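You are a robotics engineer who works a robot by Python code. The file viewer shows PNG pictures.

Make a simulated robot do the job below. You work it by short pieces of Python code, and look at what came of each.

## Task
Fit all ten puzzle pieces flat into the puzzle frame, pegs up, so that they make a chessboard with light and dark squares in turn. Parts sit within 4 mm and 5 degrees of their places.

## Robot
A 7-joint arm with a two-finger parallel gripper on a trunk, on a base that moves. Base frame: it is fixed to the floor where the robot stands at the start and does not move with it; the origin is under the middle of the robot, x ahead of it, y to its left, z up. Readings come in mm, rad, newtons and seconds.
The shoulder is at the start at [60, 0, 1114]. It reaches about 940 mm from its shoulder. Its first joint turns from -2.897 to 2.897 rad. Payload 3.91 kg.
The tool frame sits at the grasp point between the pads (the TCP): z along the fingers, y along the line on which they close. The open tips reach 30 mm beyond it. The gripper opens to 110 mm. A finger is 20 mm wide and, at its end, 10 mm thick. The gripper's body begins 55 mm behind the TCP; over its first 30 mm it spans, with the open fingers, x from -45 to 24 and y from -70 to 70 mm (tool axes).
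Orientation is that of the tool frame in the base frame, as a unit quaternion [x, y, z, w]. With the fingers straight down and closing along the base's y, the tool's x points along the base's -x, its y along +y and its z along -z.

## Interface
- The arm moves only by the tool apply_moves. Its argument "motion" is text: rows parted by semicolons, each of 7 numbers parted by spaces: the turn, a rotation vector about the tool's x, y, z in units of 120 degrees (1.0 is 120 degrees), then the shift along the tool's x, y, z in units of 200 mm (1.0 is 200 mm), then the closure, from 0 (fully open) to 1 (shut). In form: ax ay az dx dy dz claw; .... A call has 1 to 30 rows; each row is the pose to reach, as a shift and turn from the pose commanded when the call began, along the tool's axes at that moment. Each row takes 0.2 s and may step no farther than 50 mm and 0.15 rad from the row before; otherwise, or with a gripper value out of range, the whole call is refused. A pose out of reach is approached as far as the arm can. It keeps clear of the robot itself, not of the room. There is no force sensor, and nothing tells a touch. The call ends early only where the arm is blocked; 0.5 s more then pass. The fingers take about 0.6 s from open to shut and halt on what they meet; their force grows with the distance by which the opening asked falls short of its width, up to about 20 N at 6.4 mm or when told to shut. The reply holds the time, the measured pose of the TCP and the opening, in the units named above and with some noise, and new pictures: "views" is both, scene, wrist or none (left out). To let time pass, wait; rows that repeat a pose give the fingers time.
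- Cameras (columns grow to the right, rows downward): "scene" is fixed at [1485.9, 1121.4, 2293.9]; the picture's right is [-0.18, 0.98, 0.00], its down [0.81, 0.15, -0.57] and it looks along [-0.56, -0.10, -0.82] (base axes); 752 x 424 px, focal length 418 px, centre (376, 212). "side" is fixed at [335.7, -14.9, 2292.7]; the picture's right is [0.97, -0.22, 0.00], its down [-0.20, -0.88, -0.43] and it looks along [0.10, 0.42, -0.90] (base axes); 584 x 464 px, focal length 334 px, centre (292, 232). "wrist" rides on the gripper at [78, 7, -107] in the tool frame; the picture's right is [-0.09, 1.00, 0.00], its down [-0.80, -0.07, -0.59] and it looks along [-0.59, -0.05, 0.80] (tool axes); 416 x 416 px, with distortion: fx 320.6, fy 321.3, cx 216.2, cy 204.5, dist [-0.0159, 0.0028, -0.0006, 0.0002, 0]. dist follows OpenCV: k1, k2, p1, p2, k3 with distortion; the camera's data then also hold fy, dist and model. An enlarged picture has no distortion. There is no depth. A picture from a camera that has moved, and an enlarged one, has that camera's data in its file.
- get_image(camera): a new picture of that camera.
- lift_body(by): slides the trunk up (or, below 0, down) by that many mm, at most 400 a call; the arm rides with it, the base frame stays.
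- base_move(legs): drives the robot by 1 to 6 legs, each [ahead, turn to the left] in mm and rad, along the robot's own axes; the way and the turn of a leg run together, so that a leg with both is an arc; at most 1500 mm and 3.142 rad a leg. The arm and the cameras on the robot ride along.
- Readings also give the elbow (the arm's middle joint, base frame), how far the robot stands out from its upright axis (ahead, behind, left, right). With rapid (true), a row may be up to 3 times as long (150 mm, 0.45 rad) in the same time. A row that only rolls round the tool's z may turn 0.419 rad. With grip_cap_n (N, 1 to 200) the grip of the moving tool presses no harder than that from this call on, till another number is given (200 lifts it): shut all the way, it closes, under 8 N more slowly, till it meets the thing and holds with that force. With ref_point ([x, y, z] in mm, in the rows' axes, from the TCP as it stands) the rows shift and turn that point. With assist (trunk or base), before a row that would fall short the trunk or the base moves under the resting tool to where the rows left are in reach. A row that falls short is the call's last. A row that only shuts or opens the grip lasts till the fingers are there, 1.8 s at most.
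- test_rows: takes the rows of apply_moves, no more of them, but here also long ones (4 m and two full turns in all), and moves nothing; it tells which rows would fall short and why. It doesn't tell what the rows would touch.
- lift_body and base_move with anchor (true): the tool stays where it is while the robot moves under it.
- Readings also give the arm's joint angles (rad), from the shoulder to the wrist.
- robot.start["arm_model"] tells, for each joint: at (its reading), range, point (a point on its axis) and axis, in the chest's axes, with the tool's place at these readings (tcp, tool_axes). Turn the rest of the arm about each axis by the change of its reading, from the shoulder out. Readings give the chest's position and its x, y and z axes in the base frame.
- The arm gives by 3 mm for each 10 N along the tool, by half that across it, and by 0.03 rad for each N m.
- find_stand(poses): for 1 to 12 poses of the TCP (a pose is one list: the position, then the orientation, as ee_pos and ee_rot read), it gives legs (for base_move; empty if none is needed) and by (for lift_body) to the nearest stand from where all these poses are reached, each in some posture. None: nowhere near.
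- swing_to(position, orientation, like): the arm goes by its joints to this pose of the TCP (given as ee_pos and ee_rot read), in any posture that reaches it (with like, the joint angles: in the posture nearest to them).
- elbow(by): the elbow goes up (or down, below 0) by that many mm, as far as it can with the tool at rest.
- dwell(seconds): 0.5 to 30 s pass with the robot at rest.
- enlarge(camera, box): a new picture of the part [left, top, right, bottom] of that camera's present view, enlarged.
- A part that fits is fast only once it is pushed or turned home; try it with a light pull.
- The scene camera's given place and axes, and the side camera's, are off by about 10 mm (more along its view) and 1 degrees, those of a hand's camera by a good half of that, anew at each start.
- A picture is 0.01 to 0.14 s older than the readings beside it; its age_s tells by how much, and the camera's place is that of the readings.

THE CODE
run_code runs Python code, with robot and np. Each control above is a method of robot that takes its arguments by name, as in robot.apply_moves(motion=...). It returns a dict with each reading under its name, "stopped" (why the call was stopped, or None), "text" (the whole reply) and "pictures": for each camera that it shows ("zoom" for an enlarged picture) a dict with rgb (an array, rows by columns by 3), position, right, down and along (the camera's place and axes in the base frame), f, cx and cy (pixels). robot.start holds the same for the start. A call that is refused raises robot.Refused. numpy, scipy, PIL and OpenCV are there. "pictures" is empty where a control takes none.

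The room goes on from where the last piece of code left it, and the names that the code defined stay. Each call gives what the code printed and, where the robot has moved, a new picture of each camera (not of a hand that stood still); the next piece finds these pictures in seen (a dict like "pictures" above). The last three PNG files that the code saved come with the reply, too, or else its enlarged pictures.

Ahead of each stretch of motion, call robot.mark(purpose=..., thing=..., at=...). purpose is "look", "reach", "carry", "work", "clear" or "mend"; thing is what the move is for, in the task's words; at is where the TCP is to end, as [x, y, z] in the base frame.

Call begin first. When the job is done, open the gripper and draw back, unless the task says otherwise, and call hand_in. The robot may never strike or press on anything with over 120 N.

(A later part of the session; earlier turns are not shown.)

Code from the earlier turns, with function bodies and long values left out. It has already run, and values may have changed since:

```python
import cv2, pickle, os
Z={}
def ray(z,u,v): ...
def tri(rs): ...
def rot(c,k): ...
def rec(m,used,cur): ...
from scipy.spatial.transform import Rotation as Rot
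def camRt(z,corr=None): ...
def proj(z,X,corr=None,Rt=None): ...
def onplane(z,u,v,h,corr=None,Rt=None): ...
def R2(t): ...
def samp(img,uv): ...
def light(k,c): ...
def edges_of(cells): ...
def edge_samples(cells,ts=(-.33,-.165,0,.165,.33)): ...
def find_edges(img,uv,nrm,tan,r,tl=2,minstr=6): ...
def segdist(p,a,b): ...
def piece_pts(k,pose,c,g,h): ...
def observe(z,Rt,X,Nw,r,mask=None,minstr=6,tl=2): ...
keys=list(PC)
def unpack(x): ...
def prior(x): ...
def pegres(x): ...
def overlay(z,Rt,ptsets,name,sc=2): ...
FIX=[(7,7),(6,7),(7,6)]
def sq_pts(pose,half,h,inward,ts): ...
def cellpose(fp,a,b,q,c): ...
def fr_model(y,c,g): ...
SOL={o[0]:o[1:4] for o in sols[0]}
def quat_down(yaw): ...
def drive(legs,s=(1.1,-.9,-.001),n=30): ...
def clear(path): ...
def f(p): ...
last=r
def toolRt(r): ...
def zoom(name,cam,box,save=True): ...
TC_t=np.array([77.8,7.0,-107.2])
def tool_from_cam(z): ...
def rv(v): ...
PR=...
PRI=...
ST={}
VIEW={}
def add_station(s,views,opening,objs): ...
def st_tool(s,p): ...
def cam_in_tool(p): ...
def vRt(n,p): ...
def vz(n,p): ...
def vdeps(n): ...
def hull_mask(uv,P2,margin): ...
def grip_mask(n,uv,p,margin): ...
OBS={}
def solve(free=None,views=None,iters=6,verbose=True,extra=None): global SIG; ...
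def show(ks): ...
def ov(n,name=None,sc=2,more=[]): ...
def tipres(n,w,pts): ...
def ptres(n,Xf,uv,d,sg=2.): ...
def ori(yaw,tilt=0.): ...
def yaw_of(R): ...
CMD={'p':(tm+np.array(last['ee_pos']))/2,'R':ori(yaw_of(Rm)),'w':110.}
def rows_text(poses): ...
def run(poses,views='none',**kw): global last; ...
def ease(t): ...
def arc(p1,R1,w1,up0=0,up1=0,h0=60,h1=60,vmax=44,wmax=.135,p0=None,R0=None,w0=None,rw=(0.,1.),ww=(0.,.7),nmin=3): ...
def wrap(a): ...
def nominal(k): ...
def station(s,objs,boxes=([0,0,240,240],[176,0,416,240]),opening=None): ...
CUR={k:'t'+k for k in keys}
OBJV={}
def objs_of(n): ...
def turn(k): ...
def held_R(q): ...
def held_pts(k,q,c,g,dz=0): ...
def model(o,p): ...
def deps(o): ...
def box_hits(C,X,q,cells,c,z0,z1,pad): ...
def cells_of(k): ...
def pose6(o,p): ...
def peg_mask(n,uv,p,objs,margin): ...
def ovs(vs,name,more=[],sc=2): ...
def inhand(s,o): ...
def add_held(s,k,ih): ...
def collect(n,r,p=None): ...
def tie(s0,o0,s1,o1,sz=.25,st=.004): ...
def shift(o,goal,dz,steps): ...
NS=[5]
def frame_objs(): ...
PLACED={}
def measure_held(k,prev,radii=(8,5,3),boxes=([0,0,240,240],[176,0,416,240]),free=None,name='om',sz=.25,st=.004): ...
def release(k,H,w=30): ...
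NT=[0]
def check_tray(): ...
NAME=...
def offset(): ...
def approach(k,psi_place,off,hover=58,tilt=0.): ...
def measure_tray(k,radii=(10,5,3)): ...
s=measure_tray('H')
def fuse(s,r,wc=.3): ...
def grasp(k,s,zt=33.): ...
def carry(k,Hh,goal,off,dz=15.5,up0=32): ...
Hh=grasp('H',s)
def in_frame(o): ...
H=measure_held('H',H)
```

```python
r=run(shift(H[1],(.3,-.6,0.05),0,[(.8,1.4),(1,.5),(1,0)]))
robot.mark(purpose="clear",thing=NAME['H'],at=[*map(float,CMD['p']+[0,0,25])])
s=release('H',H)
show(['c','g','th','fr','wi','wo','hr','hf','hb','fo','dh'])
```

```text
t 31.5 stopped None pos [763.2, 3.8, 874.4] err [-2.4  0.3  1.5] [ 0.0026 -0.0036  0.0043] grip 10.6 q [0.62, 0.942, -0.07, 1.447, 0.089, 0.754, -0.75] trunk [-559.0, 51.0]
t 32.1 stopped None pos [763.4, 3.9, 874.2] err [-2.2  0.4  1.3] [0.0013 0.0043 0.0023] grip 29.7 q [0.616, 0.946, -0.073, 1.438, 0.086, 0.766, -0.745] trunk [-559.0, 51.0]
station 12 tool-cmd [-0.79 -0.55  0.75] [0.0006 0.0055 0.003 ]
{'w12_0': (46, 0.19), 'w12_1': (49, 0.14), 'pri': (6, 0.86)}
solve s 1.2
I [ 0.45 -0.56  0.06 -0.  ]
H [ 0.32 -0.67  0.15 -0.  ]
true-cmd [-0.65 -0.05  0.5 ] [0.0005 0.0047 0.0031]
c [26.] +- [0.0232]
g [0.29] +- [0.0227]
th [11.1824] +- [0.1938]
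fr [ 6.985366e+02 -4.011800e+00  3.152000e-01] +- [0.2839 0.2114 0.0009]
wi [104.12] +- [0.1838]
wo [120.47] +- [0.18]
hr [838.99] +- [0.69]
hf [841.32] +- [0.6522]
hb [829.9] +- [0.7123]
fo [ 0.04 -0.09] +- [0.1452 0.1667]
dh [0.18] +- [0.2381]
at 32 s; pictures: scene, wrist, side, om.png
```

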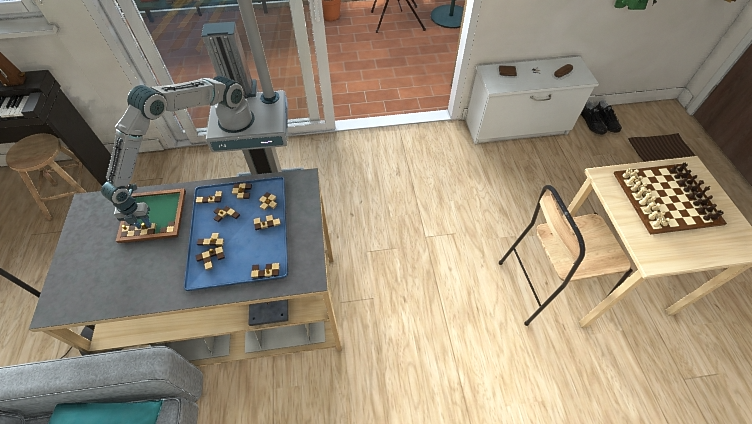

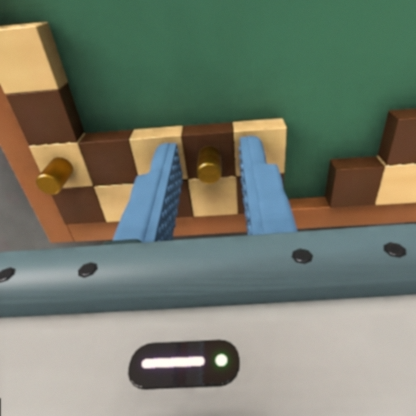

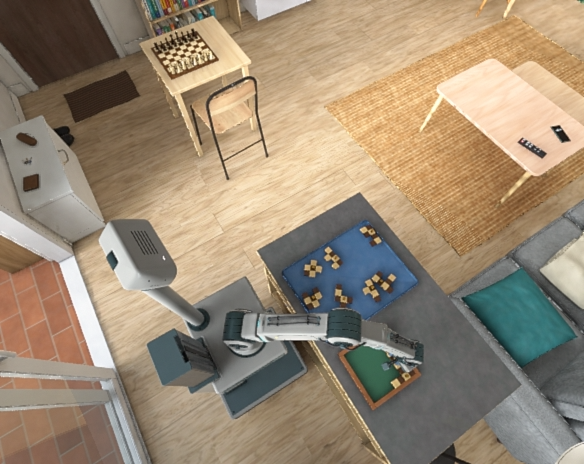

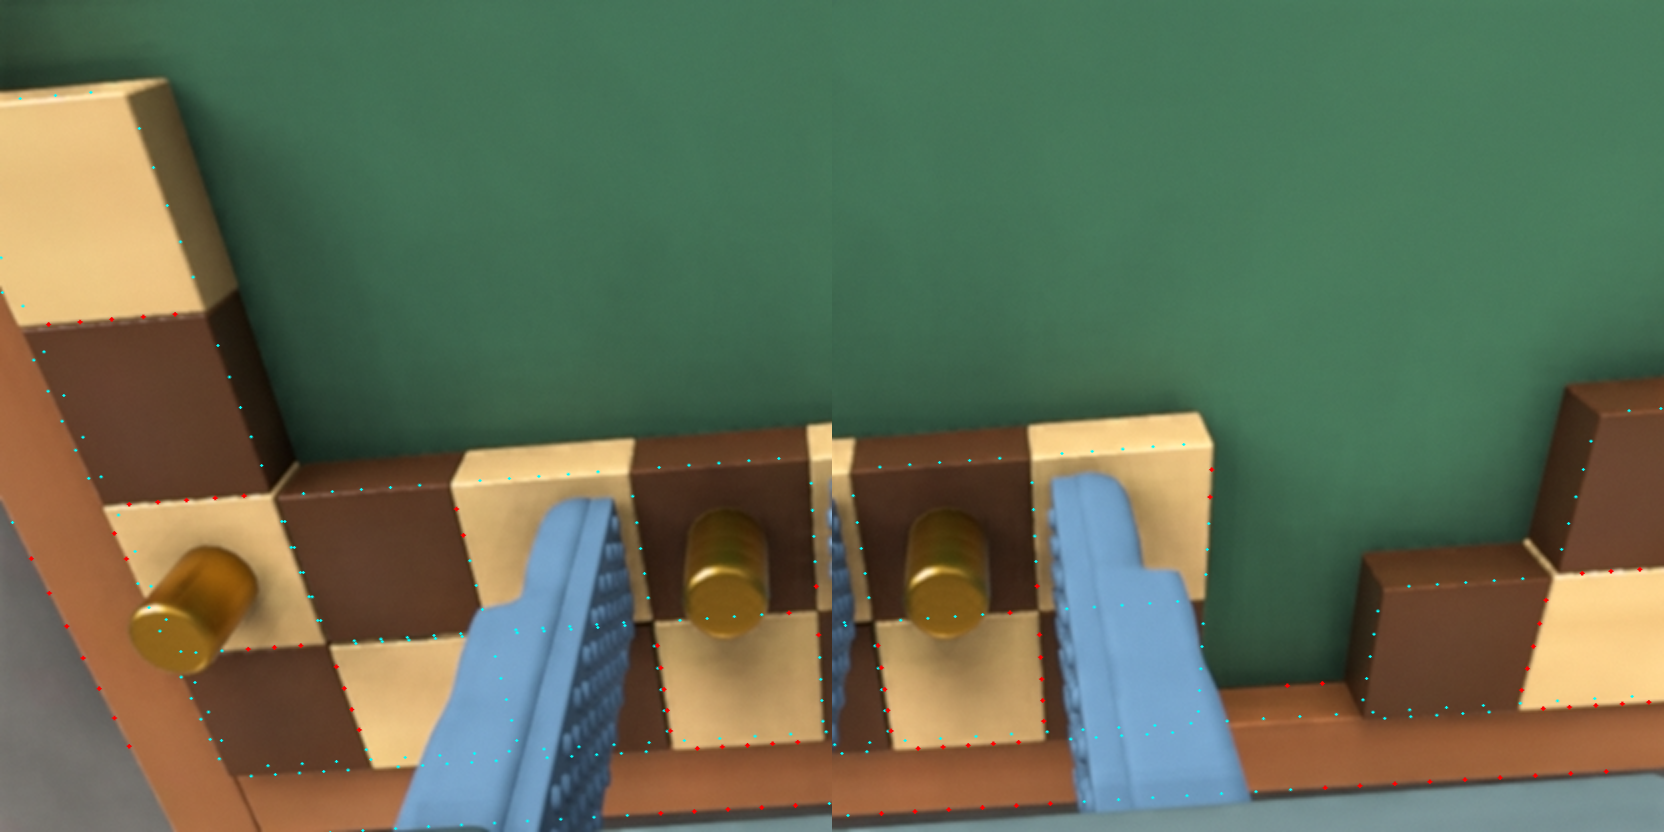

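```python
check_tray()
approach('E',0,np.array([0.2,.7,.0]))
s=measure_tray('E')
```

```text
{'A': (43, [-0.12, 0.04, -0.0], 0.12), 'B': (58, [-0.01, -0.01, -0.0], 0.08), 'C': (52, [0.04, -0.04, -0.0], 0.1), 'D': (53, [0.13, 0.15, 0.0], 0.24), 'E': (73, [-0.08, -0.06, 0.0], 0.08), 'F': (50, [-0.06, 0.01, 0.0], 0.17), 'G': (66, [-0.02, -0.09, 0.0], 0.11), 'J': (64, [0.06, 0.02, 0.0], 0.29)}
18 116.43104647336953 every row is in reach
t 36.2 stopped None pos [657.6, 480.9, 893.0] err [-0.5  2.7 -0.1] [-0.0034  0.0021  0.0039] grip 29.7 q [-0.017, 0.794, 0.288, 1.749, -0.344, 0.651, -1.227] trunk [-559.0, 51.0]
station 13 tool-cmd [-1.95  3.58 -0.37] [-0.0032  0.0025  0.0031]
{'w13_0': (52, 0.34), 'w13_1': (100, 0.33), 'pri': (6, 0.42)}
s [-0.000e+00 -1.000e-04  1.400e-03  9.833e-01  4.950e-02  2.758e-01] true-cmd [-0.54  2.07 -0.47] [-0.0032  0.0024  0.0021] peg in tool [ 1.13 -0.19 57.27]
at 36 s; pictures: scene, wrist, side, om.png
```

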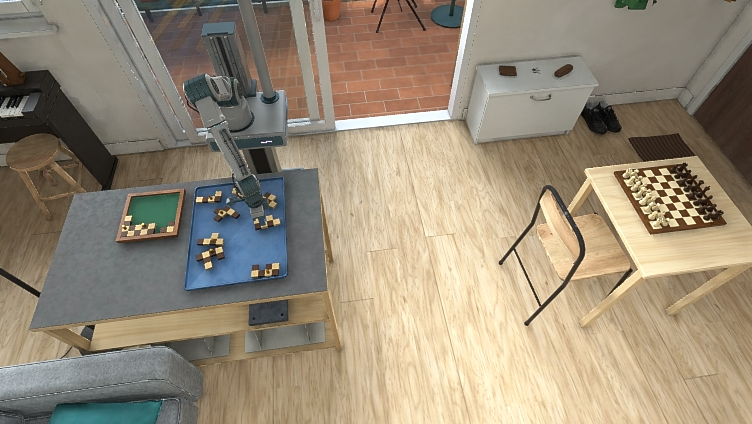

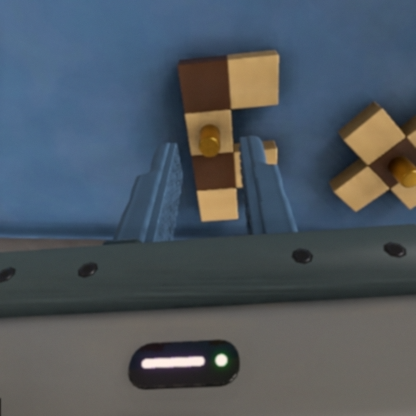

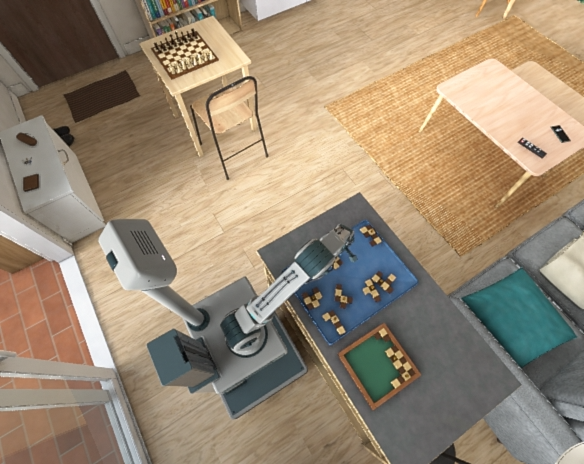

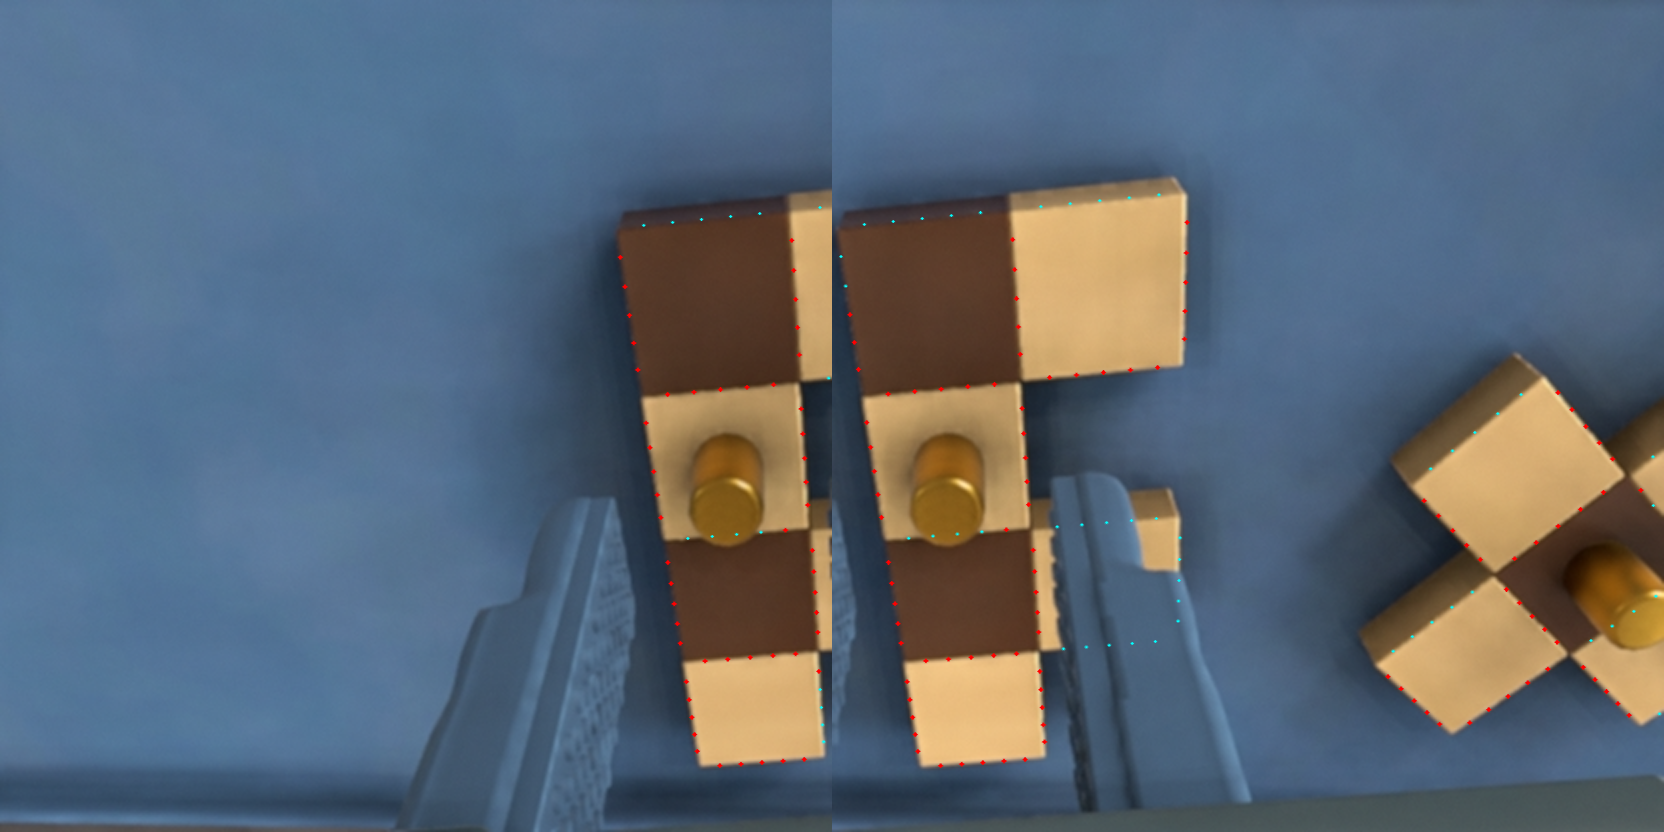

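```python
Hh=grasp('E',s)
if 8<last['grip_width']<14:
    solve(iters=2,verbose=False);print(inhand(*Hh)[1].round(2))
    carry('E',Hh,np.array([-1.5,-.35,0]),np.array([-1.,0.2,.5]),dz=14)
    H=measure_held('E',Hh)
```

```text
t 37.4 stopped None pos [659.9, 477.5, 868.2] err [ 1.3  0.4 -0.6] [-0.004   0.0049  0.0022] grip 29.7 q [-0.023, 0.841, 0.272, 1.744, -0.36, 0.609, -1.22] trunk [-559.0, 51.0]
t 37.9 stopped None pos [658.1, 477.9, 868.3] err [-0.5  0.8 -0.5] [-0.004   0.0049  0.0022] grip 10.7 q [-0.023, 0.841, 0.272, 1.742, -0.358, 0.611, -1.22] trunk [-559.0, 51.0]
station 14 tool-cmd [-0.27  0.21 -0.75] [-0.0027  0.0031  0.0005]
{'w14_0': (16, 0.17), 'w14_1': (48, 0.29), 'pri': (9, 0.2)}
moved by grip [ 0.071  0.199 -0.001] in hand [-0.96  0.1  32.77]
[-0.98  0.08 32.81]
19 every row is in reach
t 42.2 stopped None pos [720.0, 43.7, 889.1] err [-2.2  0.1  1.1] [ 0.0023 -0.0017  0.0048] grip 10.7 q [0.56, 0.808, -0.086, 1.693, 0.108, 0.642, -0.719] trunk [-559.0, 51.0]
station 15 tool-cmd [-3.55  1.01 -0.21] [ 0.0014 -0.004   0.0056]
{'w15_0': (47, 0.23), 'w15_1': (79, 0.28), 'x': (3, 0.17), 'pri': (12, 0.04)}
local [-2.54  0.09  0.31 14.07 -0.22 -0.31]
du dv dyaw dz tilt [-2.49  0.12  0.32 13.89 -0.21 -0.31] in hand [-1.03 -0.07 33.07] s [ 1.000e-04 -3.000e-04 -6.000e-04 -2.633e-01 -1.140e-02 -5.650e-02]
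true-cmd [-2.4   0.46  0.72] [ 0.0018 -0.0031  0.0058]
at 42 s; pictures: scene, wrist, side, om.png
```

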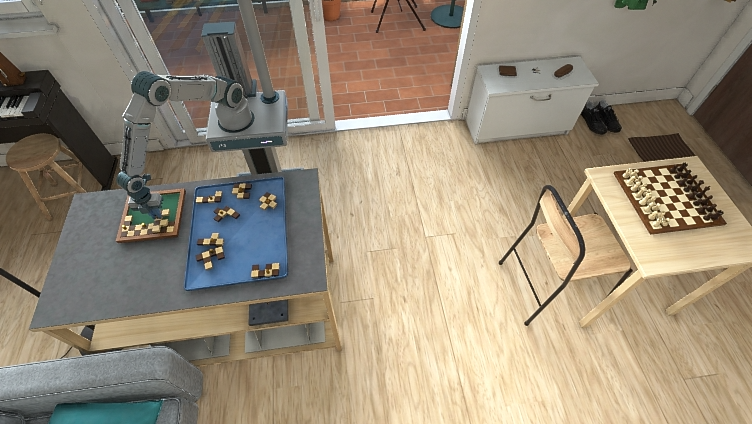

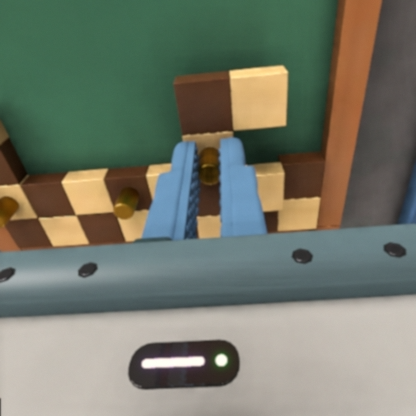

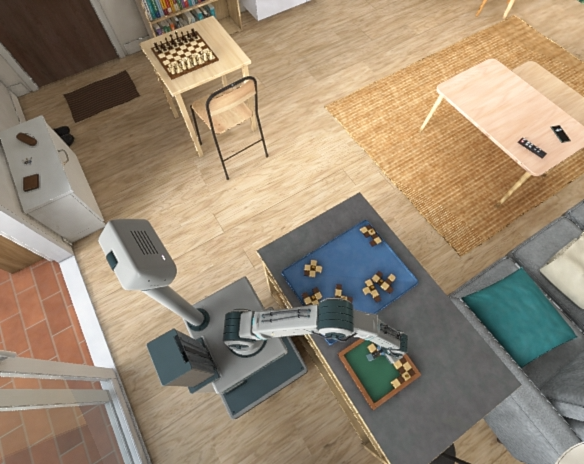

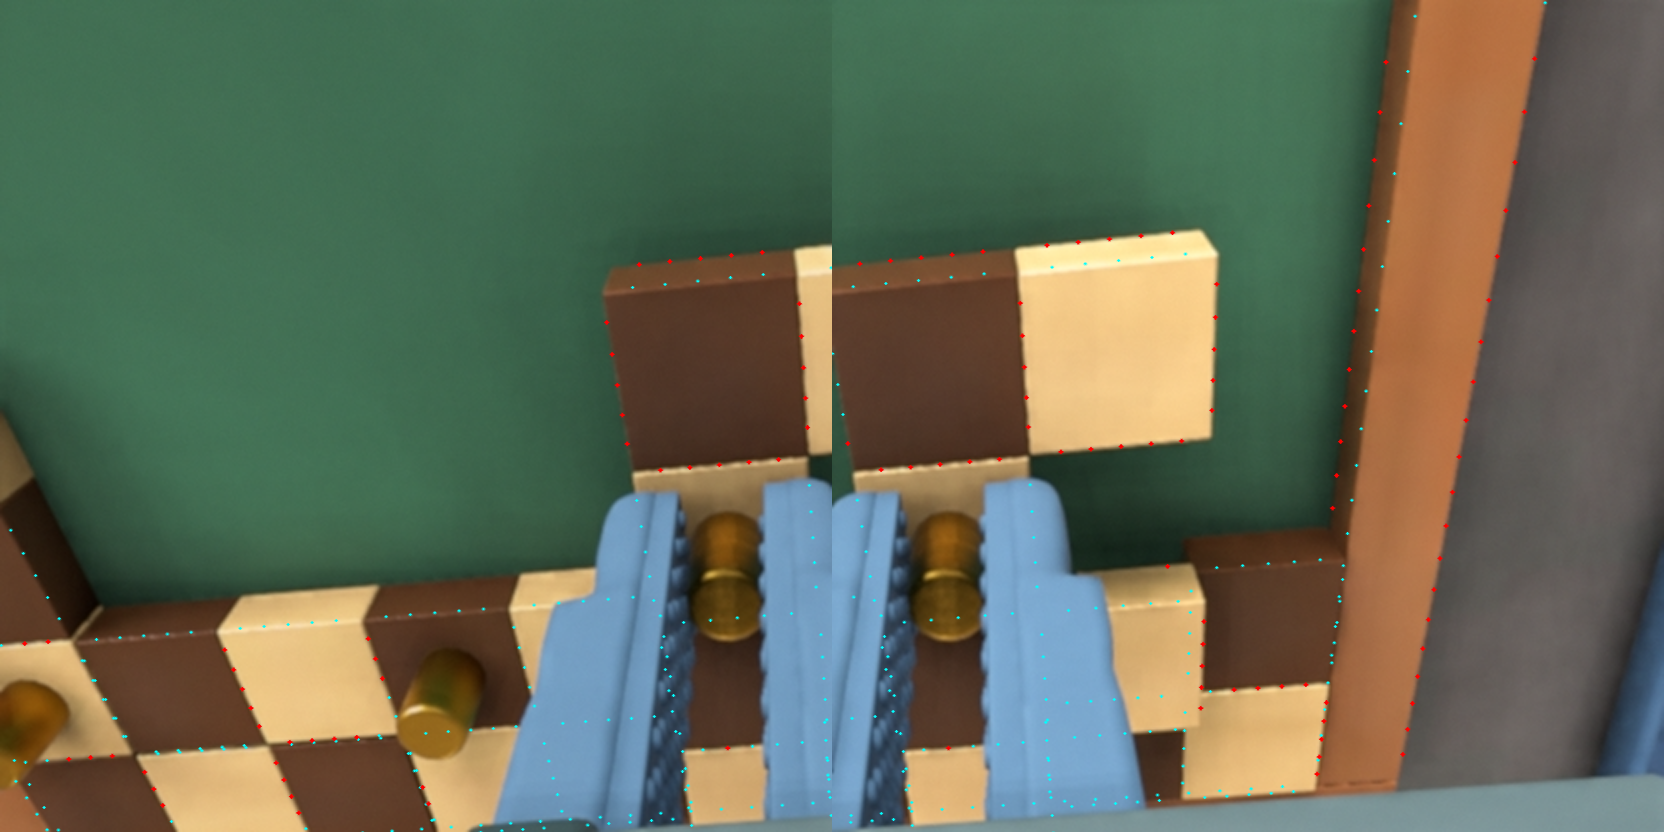

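```python
from scipy.optimize import linprog
def constraints(k,future=False):
    """gap = g0 + A.(du,dv,dyaw_deg) for each end of each side that meets a wall or a laid piece"""
    c=26.;g=PR['g'][0];q,a0,b0=SOL[k];mine=set(cells_of(k));own={}
    for cc_ in FIX: own[cc_]=('#',np.r_[PR['fo'],0],(7,7))
    for kk in keys:
        if kk==k: continue
        if kk in PLACED: st=in_frame(PLACED[kk])[:3]
        elif future: st=np.zeros(3)
        else: continue
        for cc_ in cells_of(kk): own[cc_]=(kk,st,SOL[kk][1:])
    A=[];g0=[];nm=[]
    for a,b in mine:
        for n in[(1,0),(-1,0),(0,1),(0,-1)]:
            nb=(a+n[0],b+n[1]);n_=np.array(n,float);t=np.array([-n[1],n[0]])
            if nb in mine: continue
            for e in(-.5,.5):
                pt=np.array([a,b])+n_*.5+t*e;r=(pt-[a0,b0])*c
                row=-np.r_[n_,np.radians(1)*(n_@[-r[1],r[0]])]
                if not(0<=nb[0]<8 and 0<=nb[1]<8): A.append(row);g0.append(g+WALL);nm.append('wall')
                elif nb in own:
                    kk,st,pg=own[nb];r2=(pt-pg)*c
                    A.append(row);g0.append(2*g+n_@(st[:2]+np.radians(st[2])*np.array([-r2[1],r2[0]])));nm.append(kk)
    return np.array(A),np.array(g0),nm
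WALL=.2
def gaps(k,x,future=False):
    A,g0,nm=constraints(k,future);gp=g0+A@np.array(x[:3]);out={}
    for row,v,n in zip(A,gp,nm):
        key=n+{(-1,0):'+u',(1,0):'-u',(0,-1):'+v',(0,1):'-v'}[(int(round(row[0])),int(round(row[1])))];out[key]=round(float(min(out.get(key,9),v)),2)
    return out
def centre(k,future=False,lim=1.5,sig=.3):
    A,g0,nm=constraints(k,future)
    from scipy.optimize import minimize
    f=lambda x:np.log(np.sum(np.exp(-(g0+A@x)/sig*3)))+.02*x[:2]@x[:2]+.2*x[2]**2
    return minimize(f,np.zeros(3),bounds=[(-lim,lim)]*2+[(-1,1)]).x
print(gaps('E',in_frame(H[1])),centre('E'),gaps('E',centre('E')))
r=run(shift(H[1],(-1.8,-.35,.12),0,[(1,13),(1,12.3),(1,9.3)]))
H=measure_held('E',H);print(gaps('E',in_frame(H[1])))
```

```text
{'H-v': 1.46, '#+u': 3.18, '#+v': 0.05, 'wall+u': 2.89} [-0.83473172 -0.38209319  0.07898721] {'H-v': 0.82, '#+u': 1.47, '#+v': 0.83, 'wall+u': 1.29}
t 43.2 stopped None pos [720.8, 43.1, 884.0] err [-2.2 -0.3  0.6] [ 0.0006 -0.004   0.0001] grip 10.7 q [0.56, 0.82, -0.087, 1.682, 0.11, 0.641, -0.71] trunk [-559.0, 51.0]
station 16 tool-cmd [-1.68  0.88  1.42] [ 0.0018 -0.0031 -0.    ]
{'w16_0': (45, 0.21), 'w16_1': (80, 0.2), 'x': (3, 0.09), 'pri': (12, 0.11)}
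local [-0.62 -0.9  -0.17  9.79 -0.23 -0.37]
du dv dyaw dz tilt [-0.6  -0.89 -0.17  9.75 -0.21 -0.37] in hand [-1.08 -0.07 33.19] s [ 1.000e-04 -6.000e-04 -3.000e-04 -8.239e-01 -2.130e-02 -4.023e-01]
true-cmd [-1.26  0.3   1.23] [ 0.0013 -0.0041  0.0004]
{'H-v': 0.04, '#+u': 1.09, '#+v': 1.46, 'wall+u': 1.03}
at 43 s; pictures: scene, wrist, side, om.png
```

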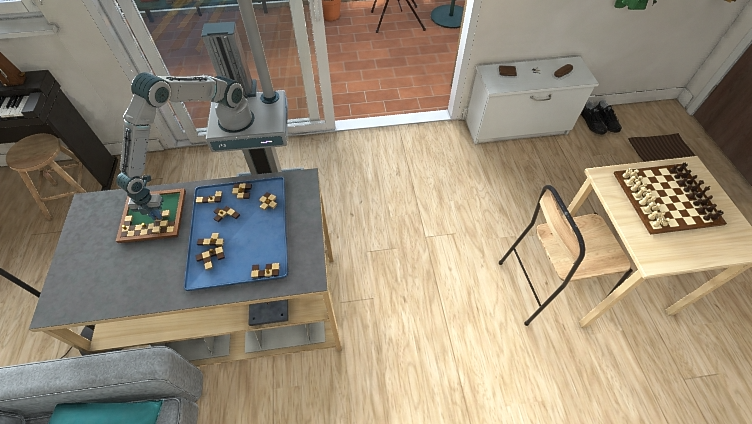

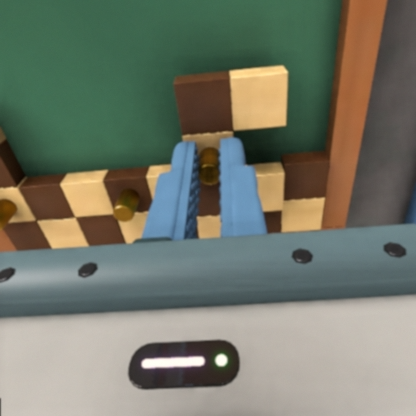

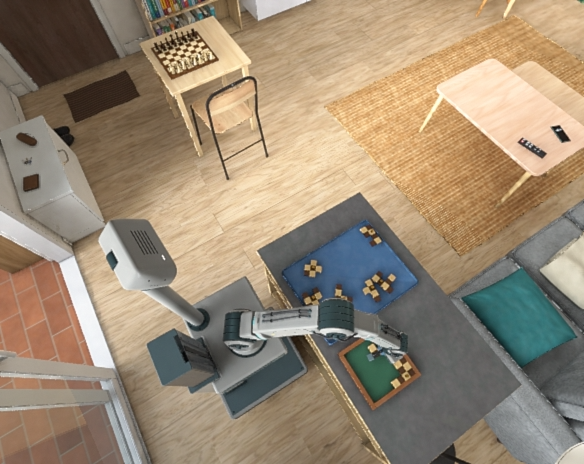

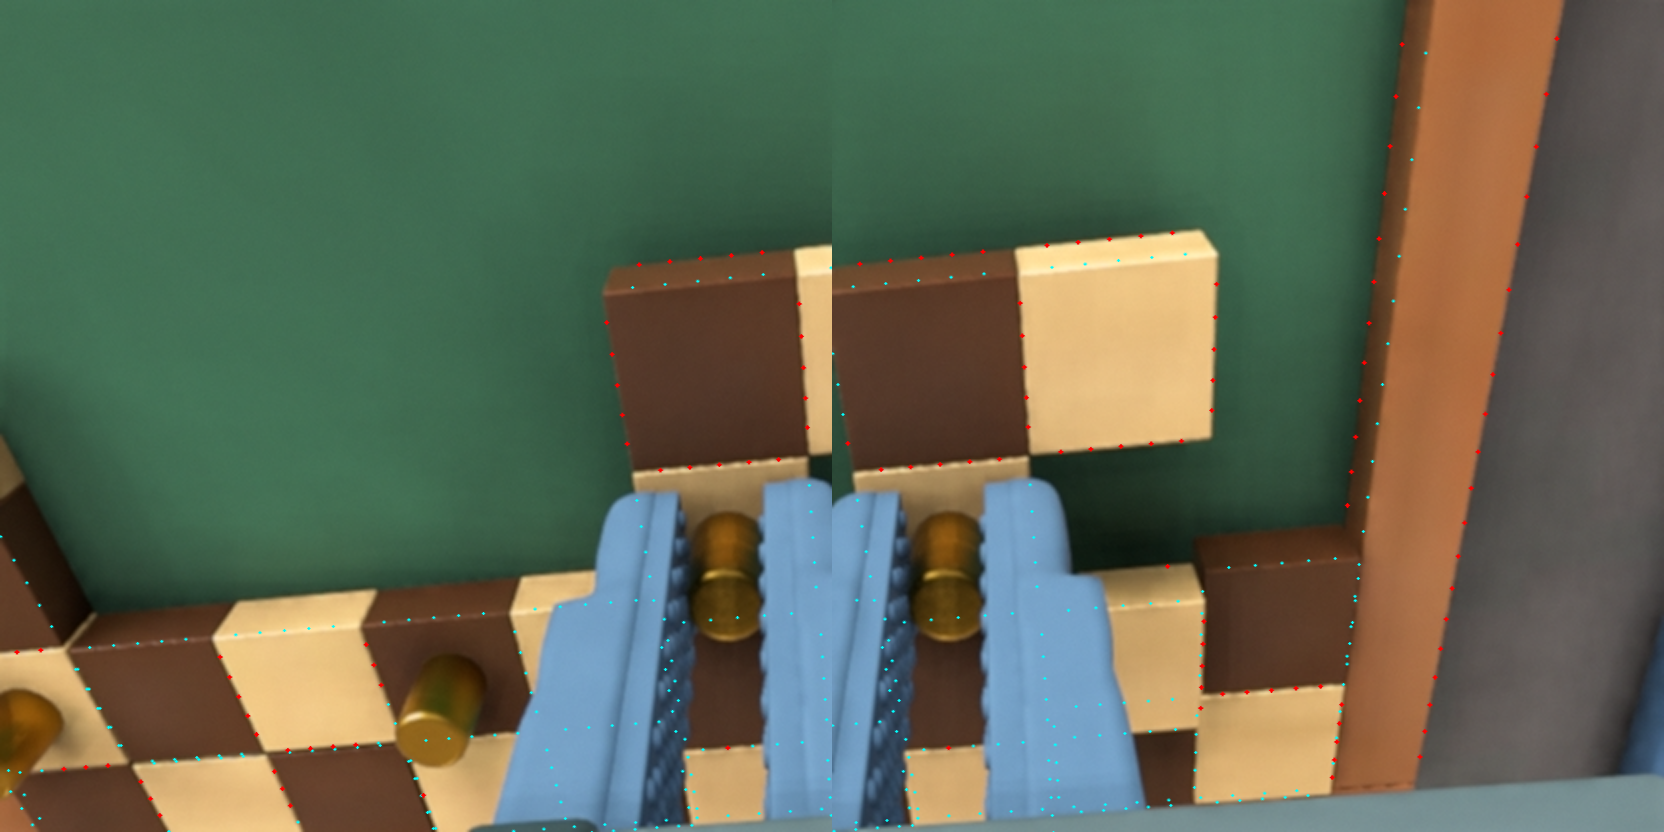

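```python
r=run(shift(H[1],(0,-.3,-.03),0,[(.7,7),(1,3.5),(1,1),(1,-.2)]))
H=measure_held('E',H);print(gaps('E',in_frame(H[1])))
```

```text
t 44.1 stopped None pos [721.5, 44.0, 875.4] err [-1.9 -0.1  1.9] [ 0.0006 -0.004  -0.0023] grip 10.7 q [0.559, 0.84, -0.086, 1.679, 0.112, 0.627, -0.71] trunk [-559.0, 51.0]
station 17 tool-cmd [-2.47  0.92 -0.16] [ 0.0031 -0.0024 -0.0007]
{'w17_0': (38, 0.23), 'w17_1': (79, 0.18), 'x': (3, 0.13), 'pri': (12, 0.08)}
local [-0.04 -0.15 -0.08 -0.06 -0.1  -0.32]
du dv dyaw dz tilt [-0.04 -0.15 -0.08 -0.07 -0.05 -0.29] in hand [-1.090e+00 -3.000e-02  3.323e+01] s [-1.000e-04 -3.000e-04  1.000e-04 -6.951e-01 -1.580e-02 -8.330e-02]
true-cmd [-1.38  0.34  1.38] [ 0.0021 -0.0034 -0.0016]
{'H-v': 0.89, '#+u': 0.6, '#+v': 0.71, 'wall+u': 0.49}
at 44 s; pictures: scene, wrist, side, om.png
```

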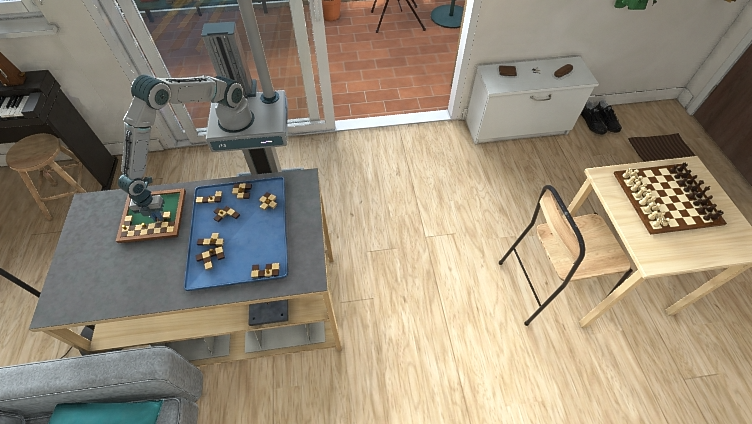

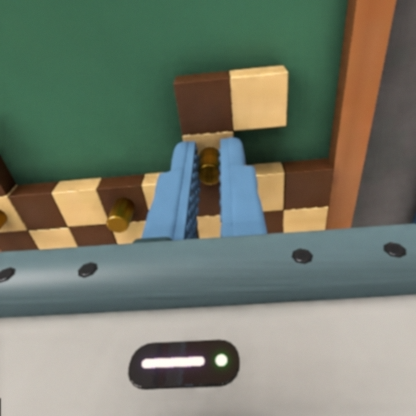

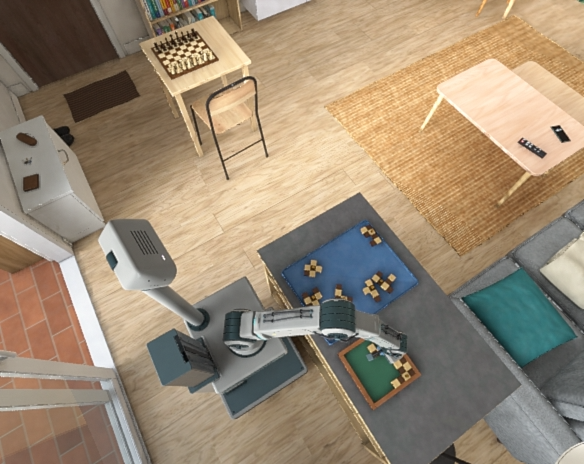

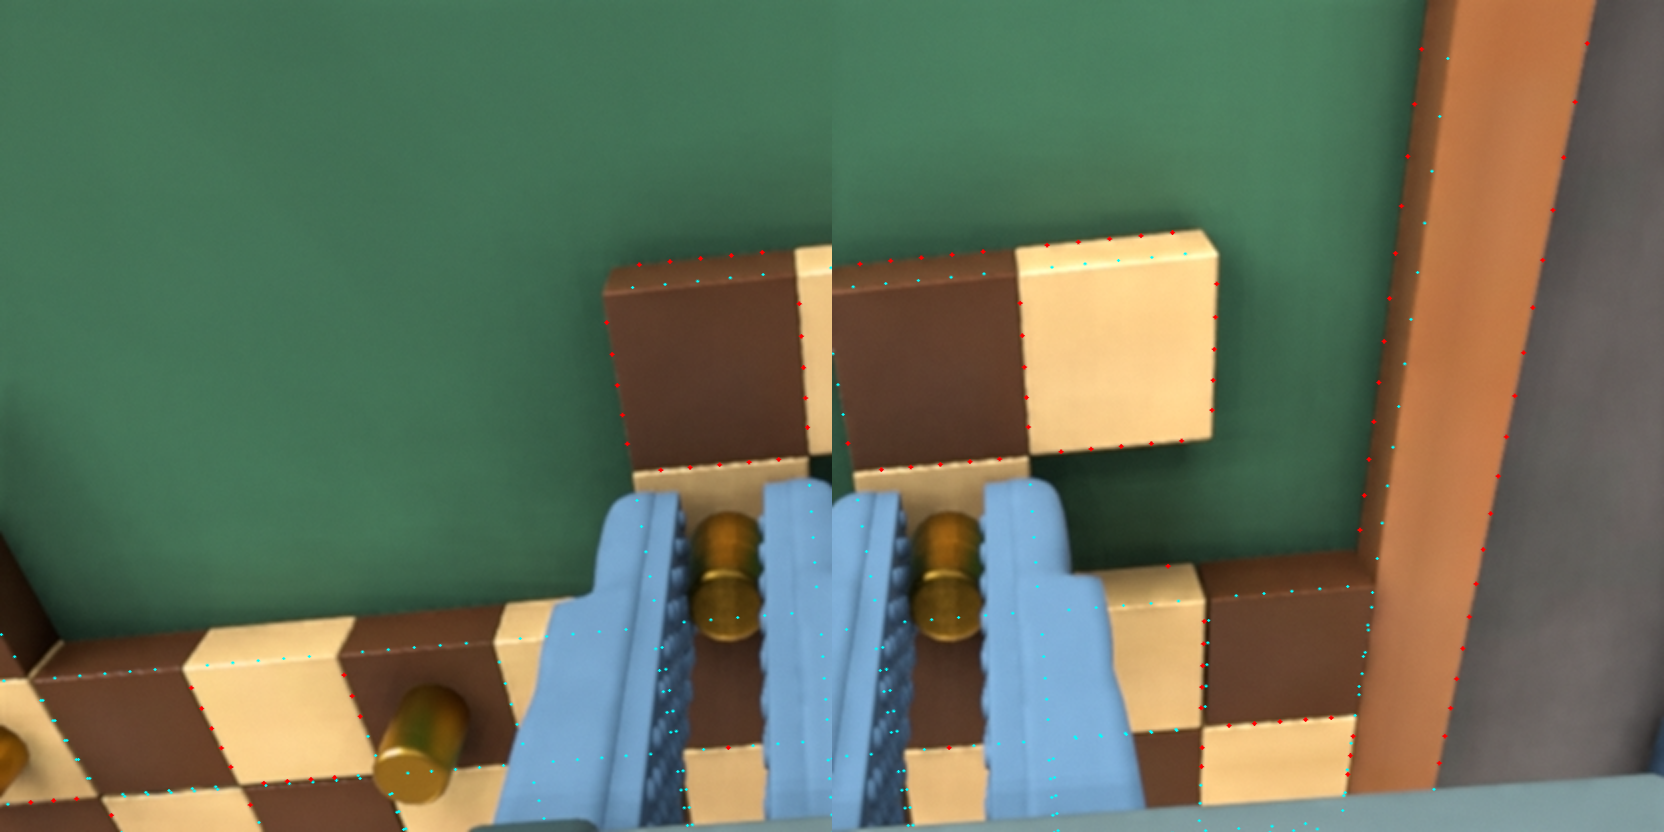

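```python
robot.mark(purpose="clear",thing=NAME['E'],at=[*map(float,CMD['p']+[0,0,25])])
s=release('E',H);os.replace('om.png','orel.png')
check_tray()
approach('G',0,np.array([0.,.9,.0]))
s=measure_tray('G')
```

```text
t 44.7 stopped None pos [721.0, 44.8, 873.3] err [-2.4  0.7 -0.2] [ 0.0003 -0.002  -0.0023] grip 29.8 q [0.559, 0.843, -0.086, 1.677, 0.112, 0.625, -0.71] trunk [-559.0, 51.0]
station 18 tool-cmd [0.09 0.74 0.96] [ 0.0009 -0.0007 -0.0039]
{'w18_0': (48, 0.13), 'w18_1': (80, 0.17), 'pri': (6, 0.48)}
solve s 0.9
I [ 0.49 -0.57  0.03  0.  ]
H [ 0.29 -0.75  0.16  0.  ]
E [-0.08 -0.12 -0.15  0.  ]
true-cmd [-1.27  0.46 -0.03] [ 0.0005 -0.0018 -0.0025]
{'A': (43, [-0.12, 0.02, -0.0], 0.14), 'B': (58, [-0.03, -0.01, -0.0], 0.08), 'C': (52, [0.07, 0.03, -0.0], 0.1), 'D': (53, [0.15, 0.14, 0.0], 0.24), 'F': (50, [-0.05, 0.02, 0.0], 0.17), 'G': (66, [-0.02, -0.08, 0.0], 0.12), 'J': (64, [0.05, 0.02, 0.0], 0.28)}
18 123.92469221047405 every row is in reach
t 48.8 stopped None pos [820.0, 322.5, 893.6] err [-2.6  1.   0.3] [ 0.0019  0.0035 -0.0005] grip 29.8 q [0.326, 1.002, 0.337, 1.306, -0.361, 0.897, -1.763] trunk [-559.0, 51.0]
station 19 tool-cmd [-3.67  0.55 -0.47] [0.0032 0.0043 0.0005]
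{'w19_0': (77, 0.19), 'w19_1': (79, 0.19), 'pri': (6, 0.76)}
s [ 3.000e-04  5.000e-04  4.000e-04  7.242e-01 -5.936e-01  4.755e-01] true-cmd [-1.97  0.56 -0.4 ] [ 0.0023  0.0034 -0.0004] peg in tool [ 0.98 -1.73 57.37]
at 49 s; pictures: scene, wrist, side, orel.png, om.png
```

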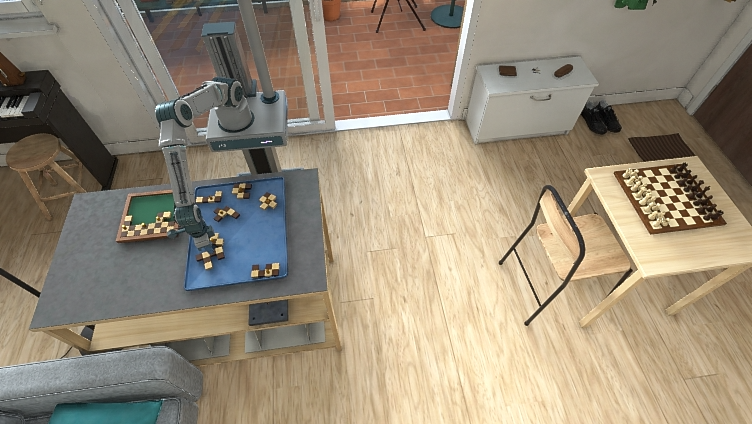

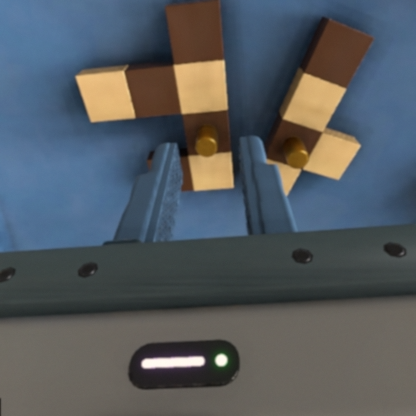

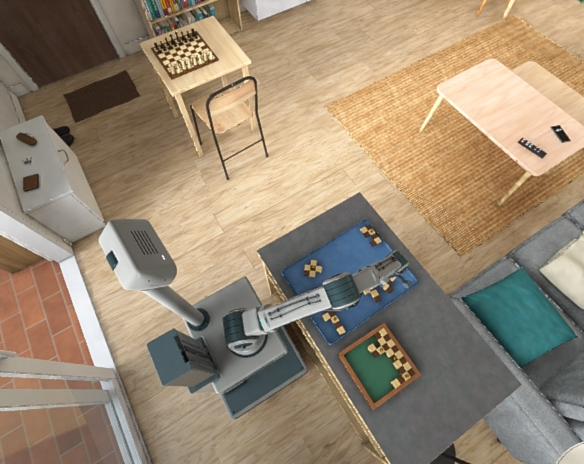

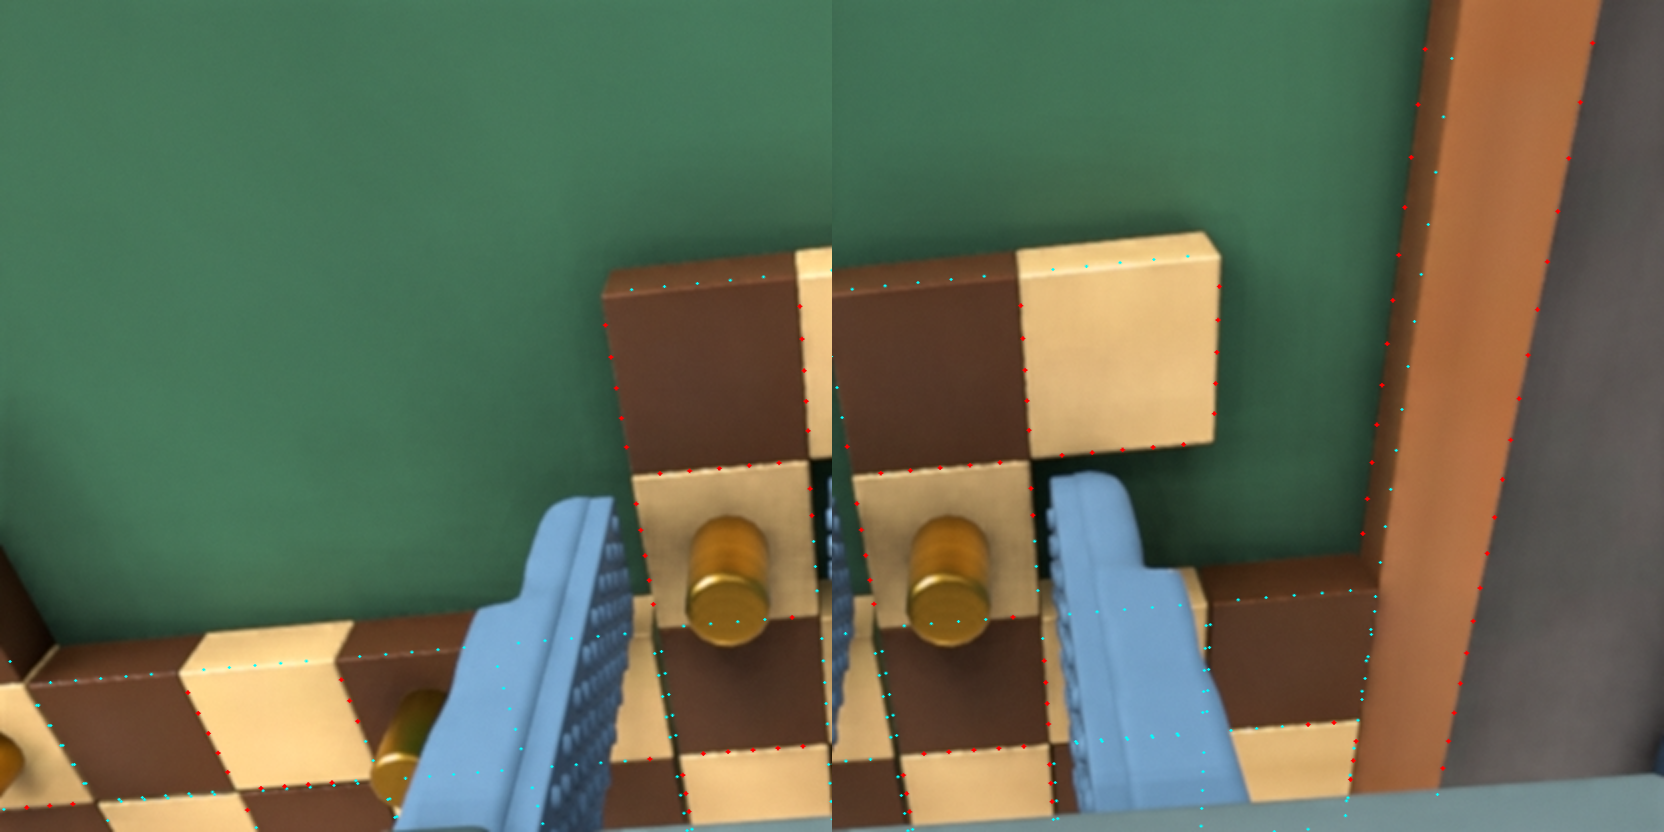

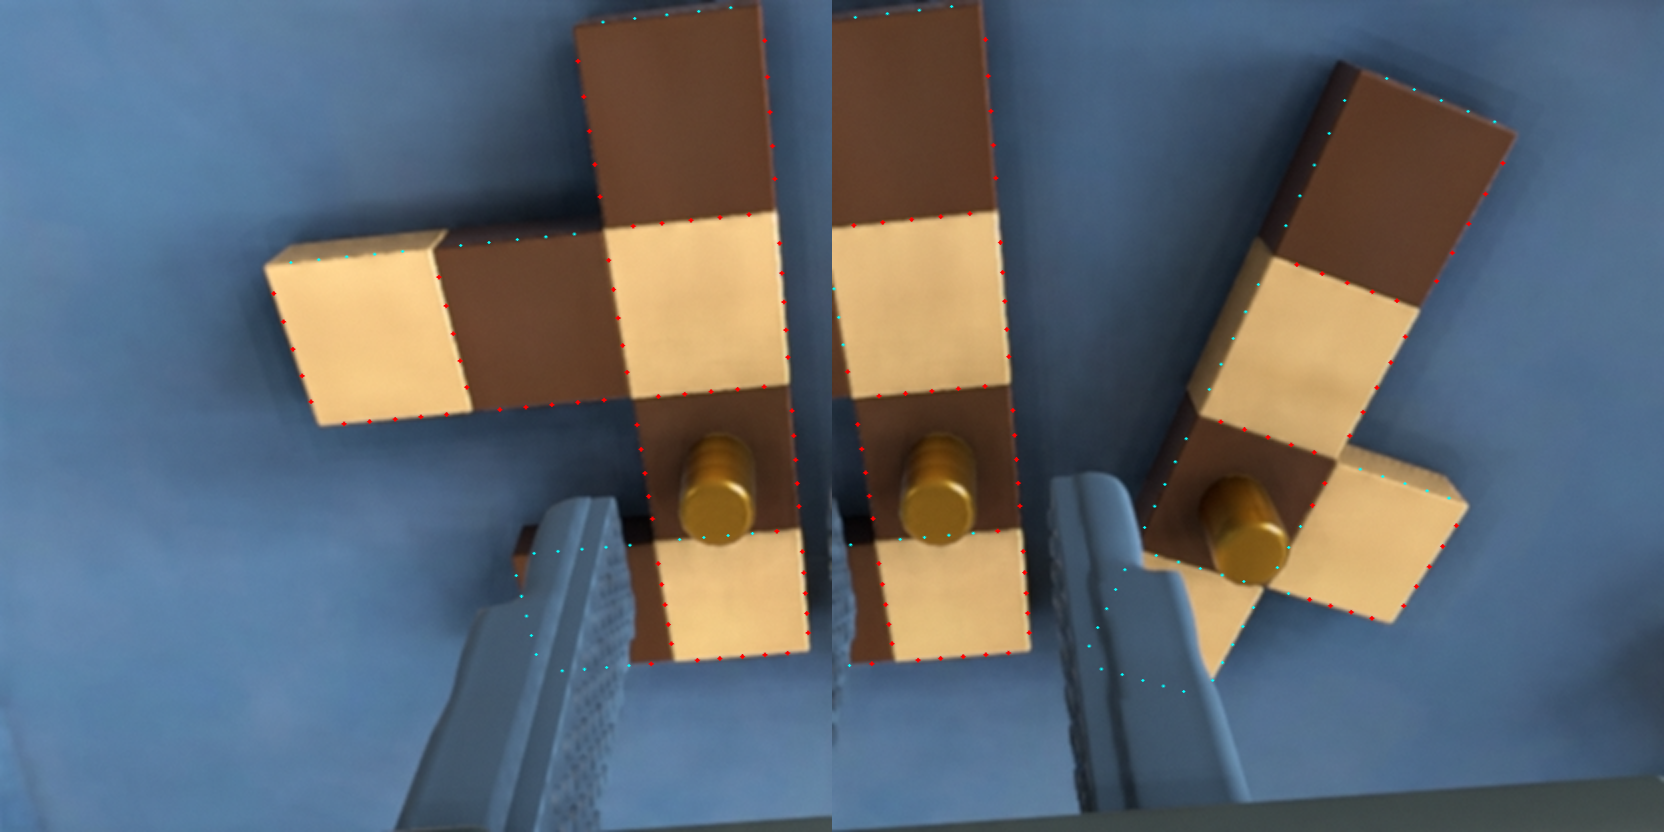

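```python
def grasp(k,s,zt=33.,mean=np.array([-.5,.7,-.2])):
    R,t=st_tool(s,PR);off=.4*(t-CMD['p'])+.6*mean
    tgt=np.r_[PR[CUR[k]][:2],PR['h'][0]+zt]-off;p0=CMD['p']
    d=tgt-p0
    rows=[(p0+d*np.array([fl,fl,fz]),CMD['R'],30) for fl,fz in[(.8,.2),(1,.55),(1,.87),(1,1)]]
    run(rows)
    return close_on(k)
def close_on(k):
    r=run([(CMD['p'],CMD['R'],0)])
    s2=str(NS[0]);NS[0]+=1
    others=[o for kk,o in CUR.items() if kk!=k]
    vs=station(s2,others);fuse(s2,last)
    o='t'+k+'g';PR[o]=PR[CUR[k]].copy();ST[s2]['objs'].append(o);PRI[o]=(PR[o].copy(),np.array([1,1,.02]))
    for r_ in(10,5,3):
        for n in vs: collect(n,r_)
        solve(free=['s'+s2,o],views=vs,extra=[],iters=3,verbose=r_==3)
    solve(iters=2,verbose=False)
    print('moved by grip',(PR[o]-PR[CUR[k]]).round(3),'in hand',inhand(s2,o)[1].round(2))
    return s2,o
Hh=grasp('G',s)
print(centre('G'),gaps('G',centre('G')))
MEAN=np.array([-1.25,.25,.7])
if 8<last['grip_width']<14:
    carry('G',Hh,centre('G'),MEAN,dz=14)
    H=measure_held('G',Hh);print(gaps('G',in_frame(H[1])))
```

```text
t 50.0 stopped None pos [823.1, 321.9, 868.9] err [-0.4  0.2  0.1] [ 0.0027  0.0008 -0.0023] grip 29.8 q [0.319, 1.045, 0.326, 1.292, -0.37, 0.866, -1.758] trunk [-559.0, 51.0]
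t 50.6 stopped None pos [823.0, 322.0, 868.6] err [-0.5  0.3 -0.2] [ 0.0009  0.0018 -0.0023] grip 10.6 q [0.318, 1.045, 0.326, 1.292, -0.37, 0.866, -1.758] trunk [-559.0, 51.0]
station 20 tool-cmd [-2.8   0.37 -0.79] [ 0.0011  0.0026 -0.0006]
{'w20_0': (51, 0.31), 'w20_1': (60, 0.21), 'pri': (9, 0.16)}
moved by grip [-0.209 -0.24   0.003] in hand [-0.1   0.09 33.29]
[-0.08372298 -0.10127193  0.00711837] {'wall+v': 0.56, '#+u': 0.7, 'E+u': 0.49, 'E-u': 0.41, 'E-v': 0.43}
19 every row is in reach
t 54.9 stopped None pos [681.5, 85.0, 890.2] err [-1.8 -0.8  1.7] [-0.0017 -0.0023 -0.0031] grip 10.6 q [0.496, 0.724, -0.093, 1.878, 0.12, 0.543, -0.67] trunk [-559.0, 51.0]
station 21 tool-cmd [-1.28  0.41  0.55] [ 0.0006 -0.0016 -0.001 ]
{'w21_0': (92, 0.26), 'w21_1': (37, 0.26), 'x': (3, 0.18), 'pri': (12, 0.15)}
local [-1.26 -0.89  0.02 14.   -0.1  -0.  ]
du dv dyaw dz tilt [-1.240e+00 -8.900e-01  3.000e-02  1.407e+01 -1.100e-01 -1.000e-02] in hand [ 0.04 -0.07 33.32] s [-6.000e-04  5.000e-04 -1.000e-04  3.951e-01  5.060e-02  5.150e-01]
true-cmd [-1.99 -0.58  0.85] [-0.0002 -0.0013 -0.0019]
{'wall+v': 1.33, '#+u': 1.86, 'E+u': 1.69, 'E-u': -0.82, 'E-v': -0.35}
at 55 s; pictures: scene, wrist, side, om.png
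```

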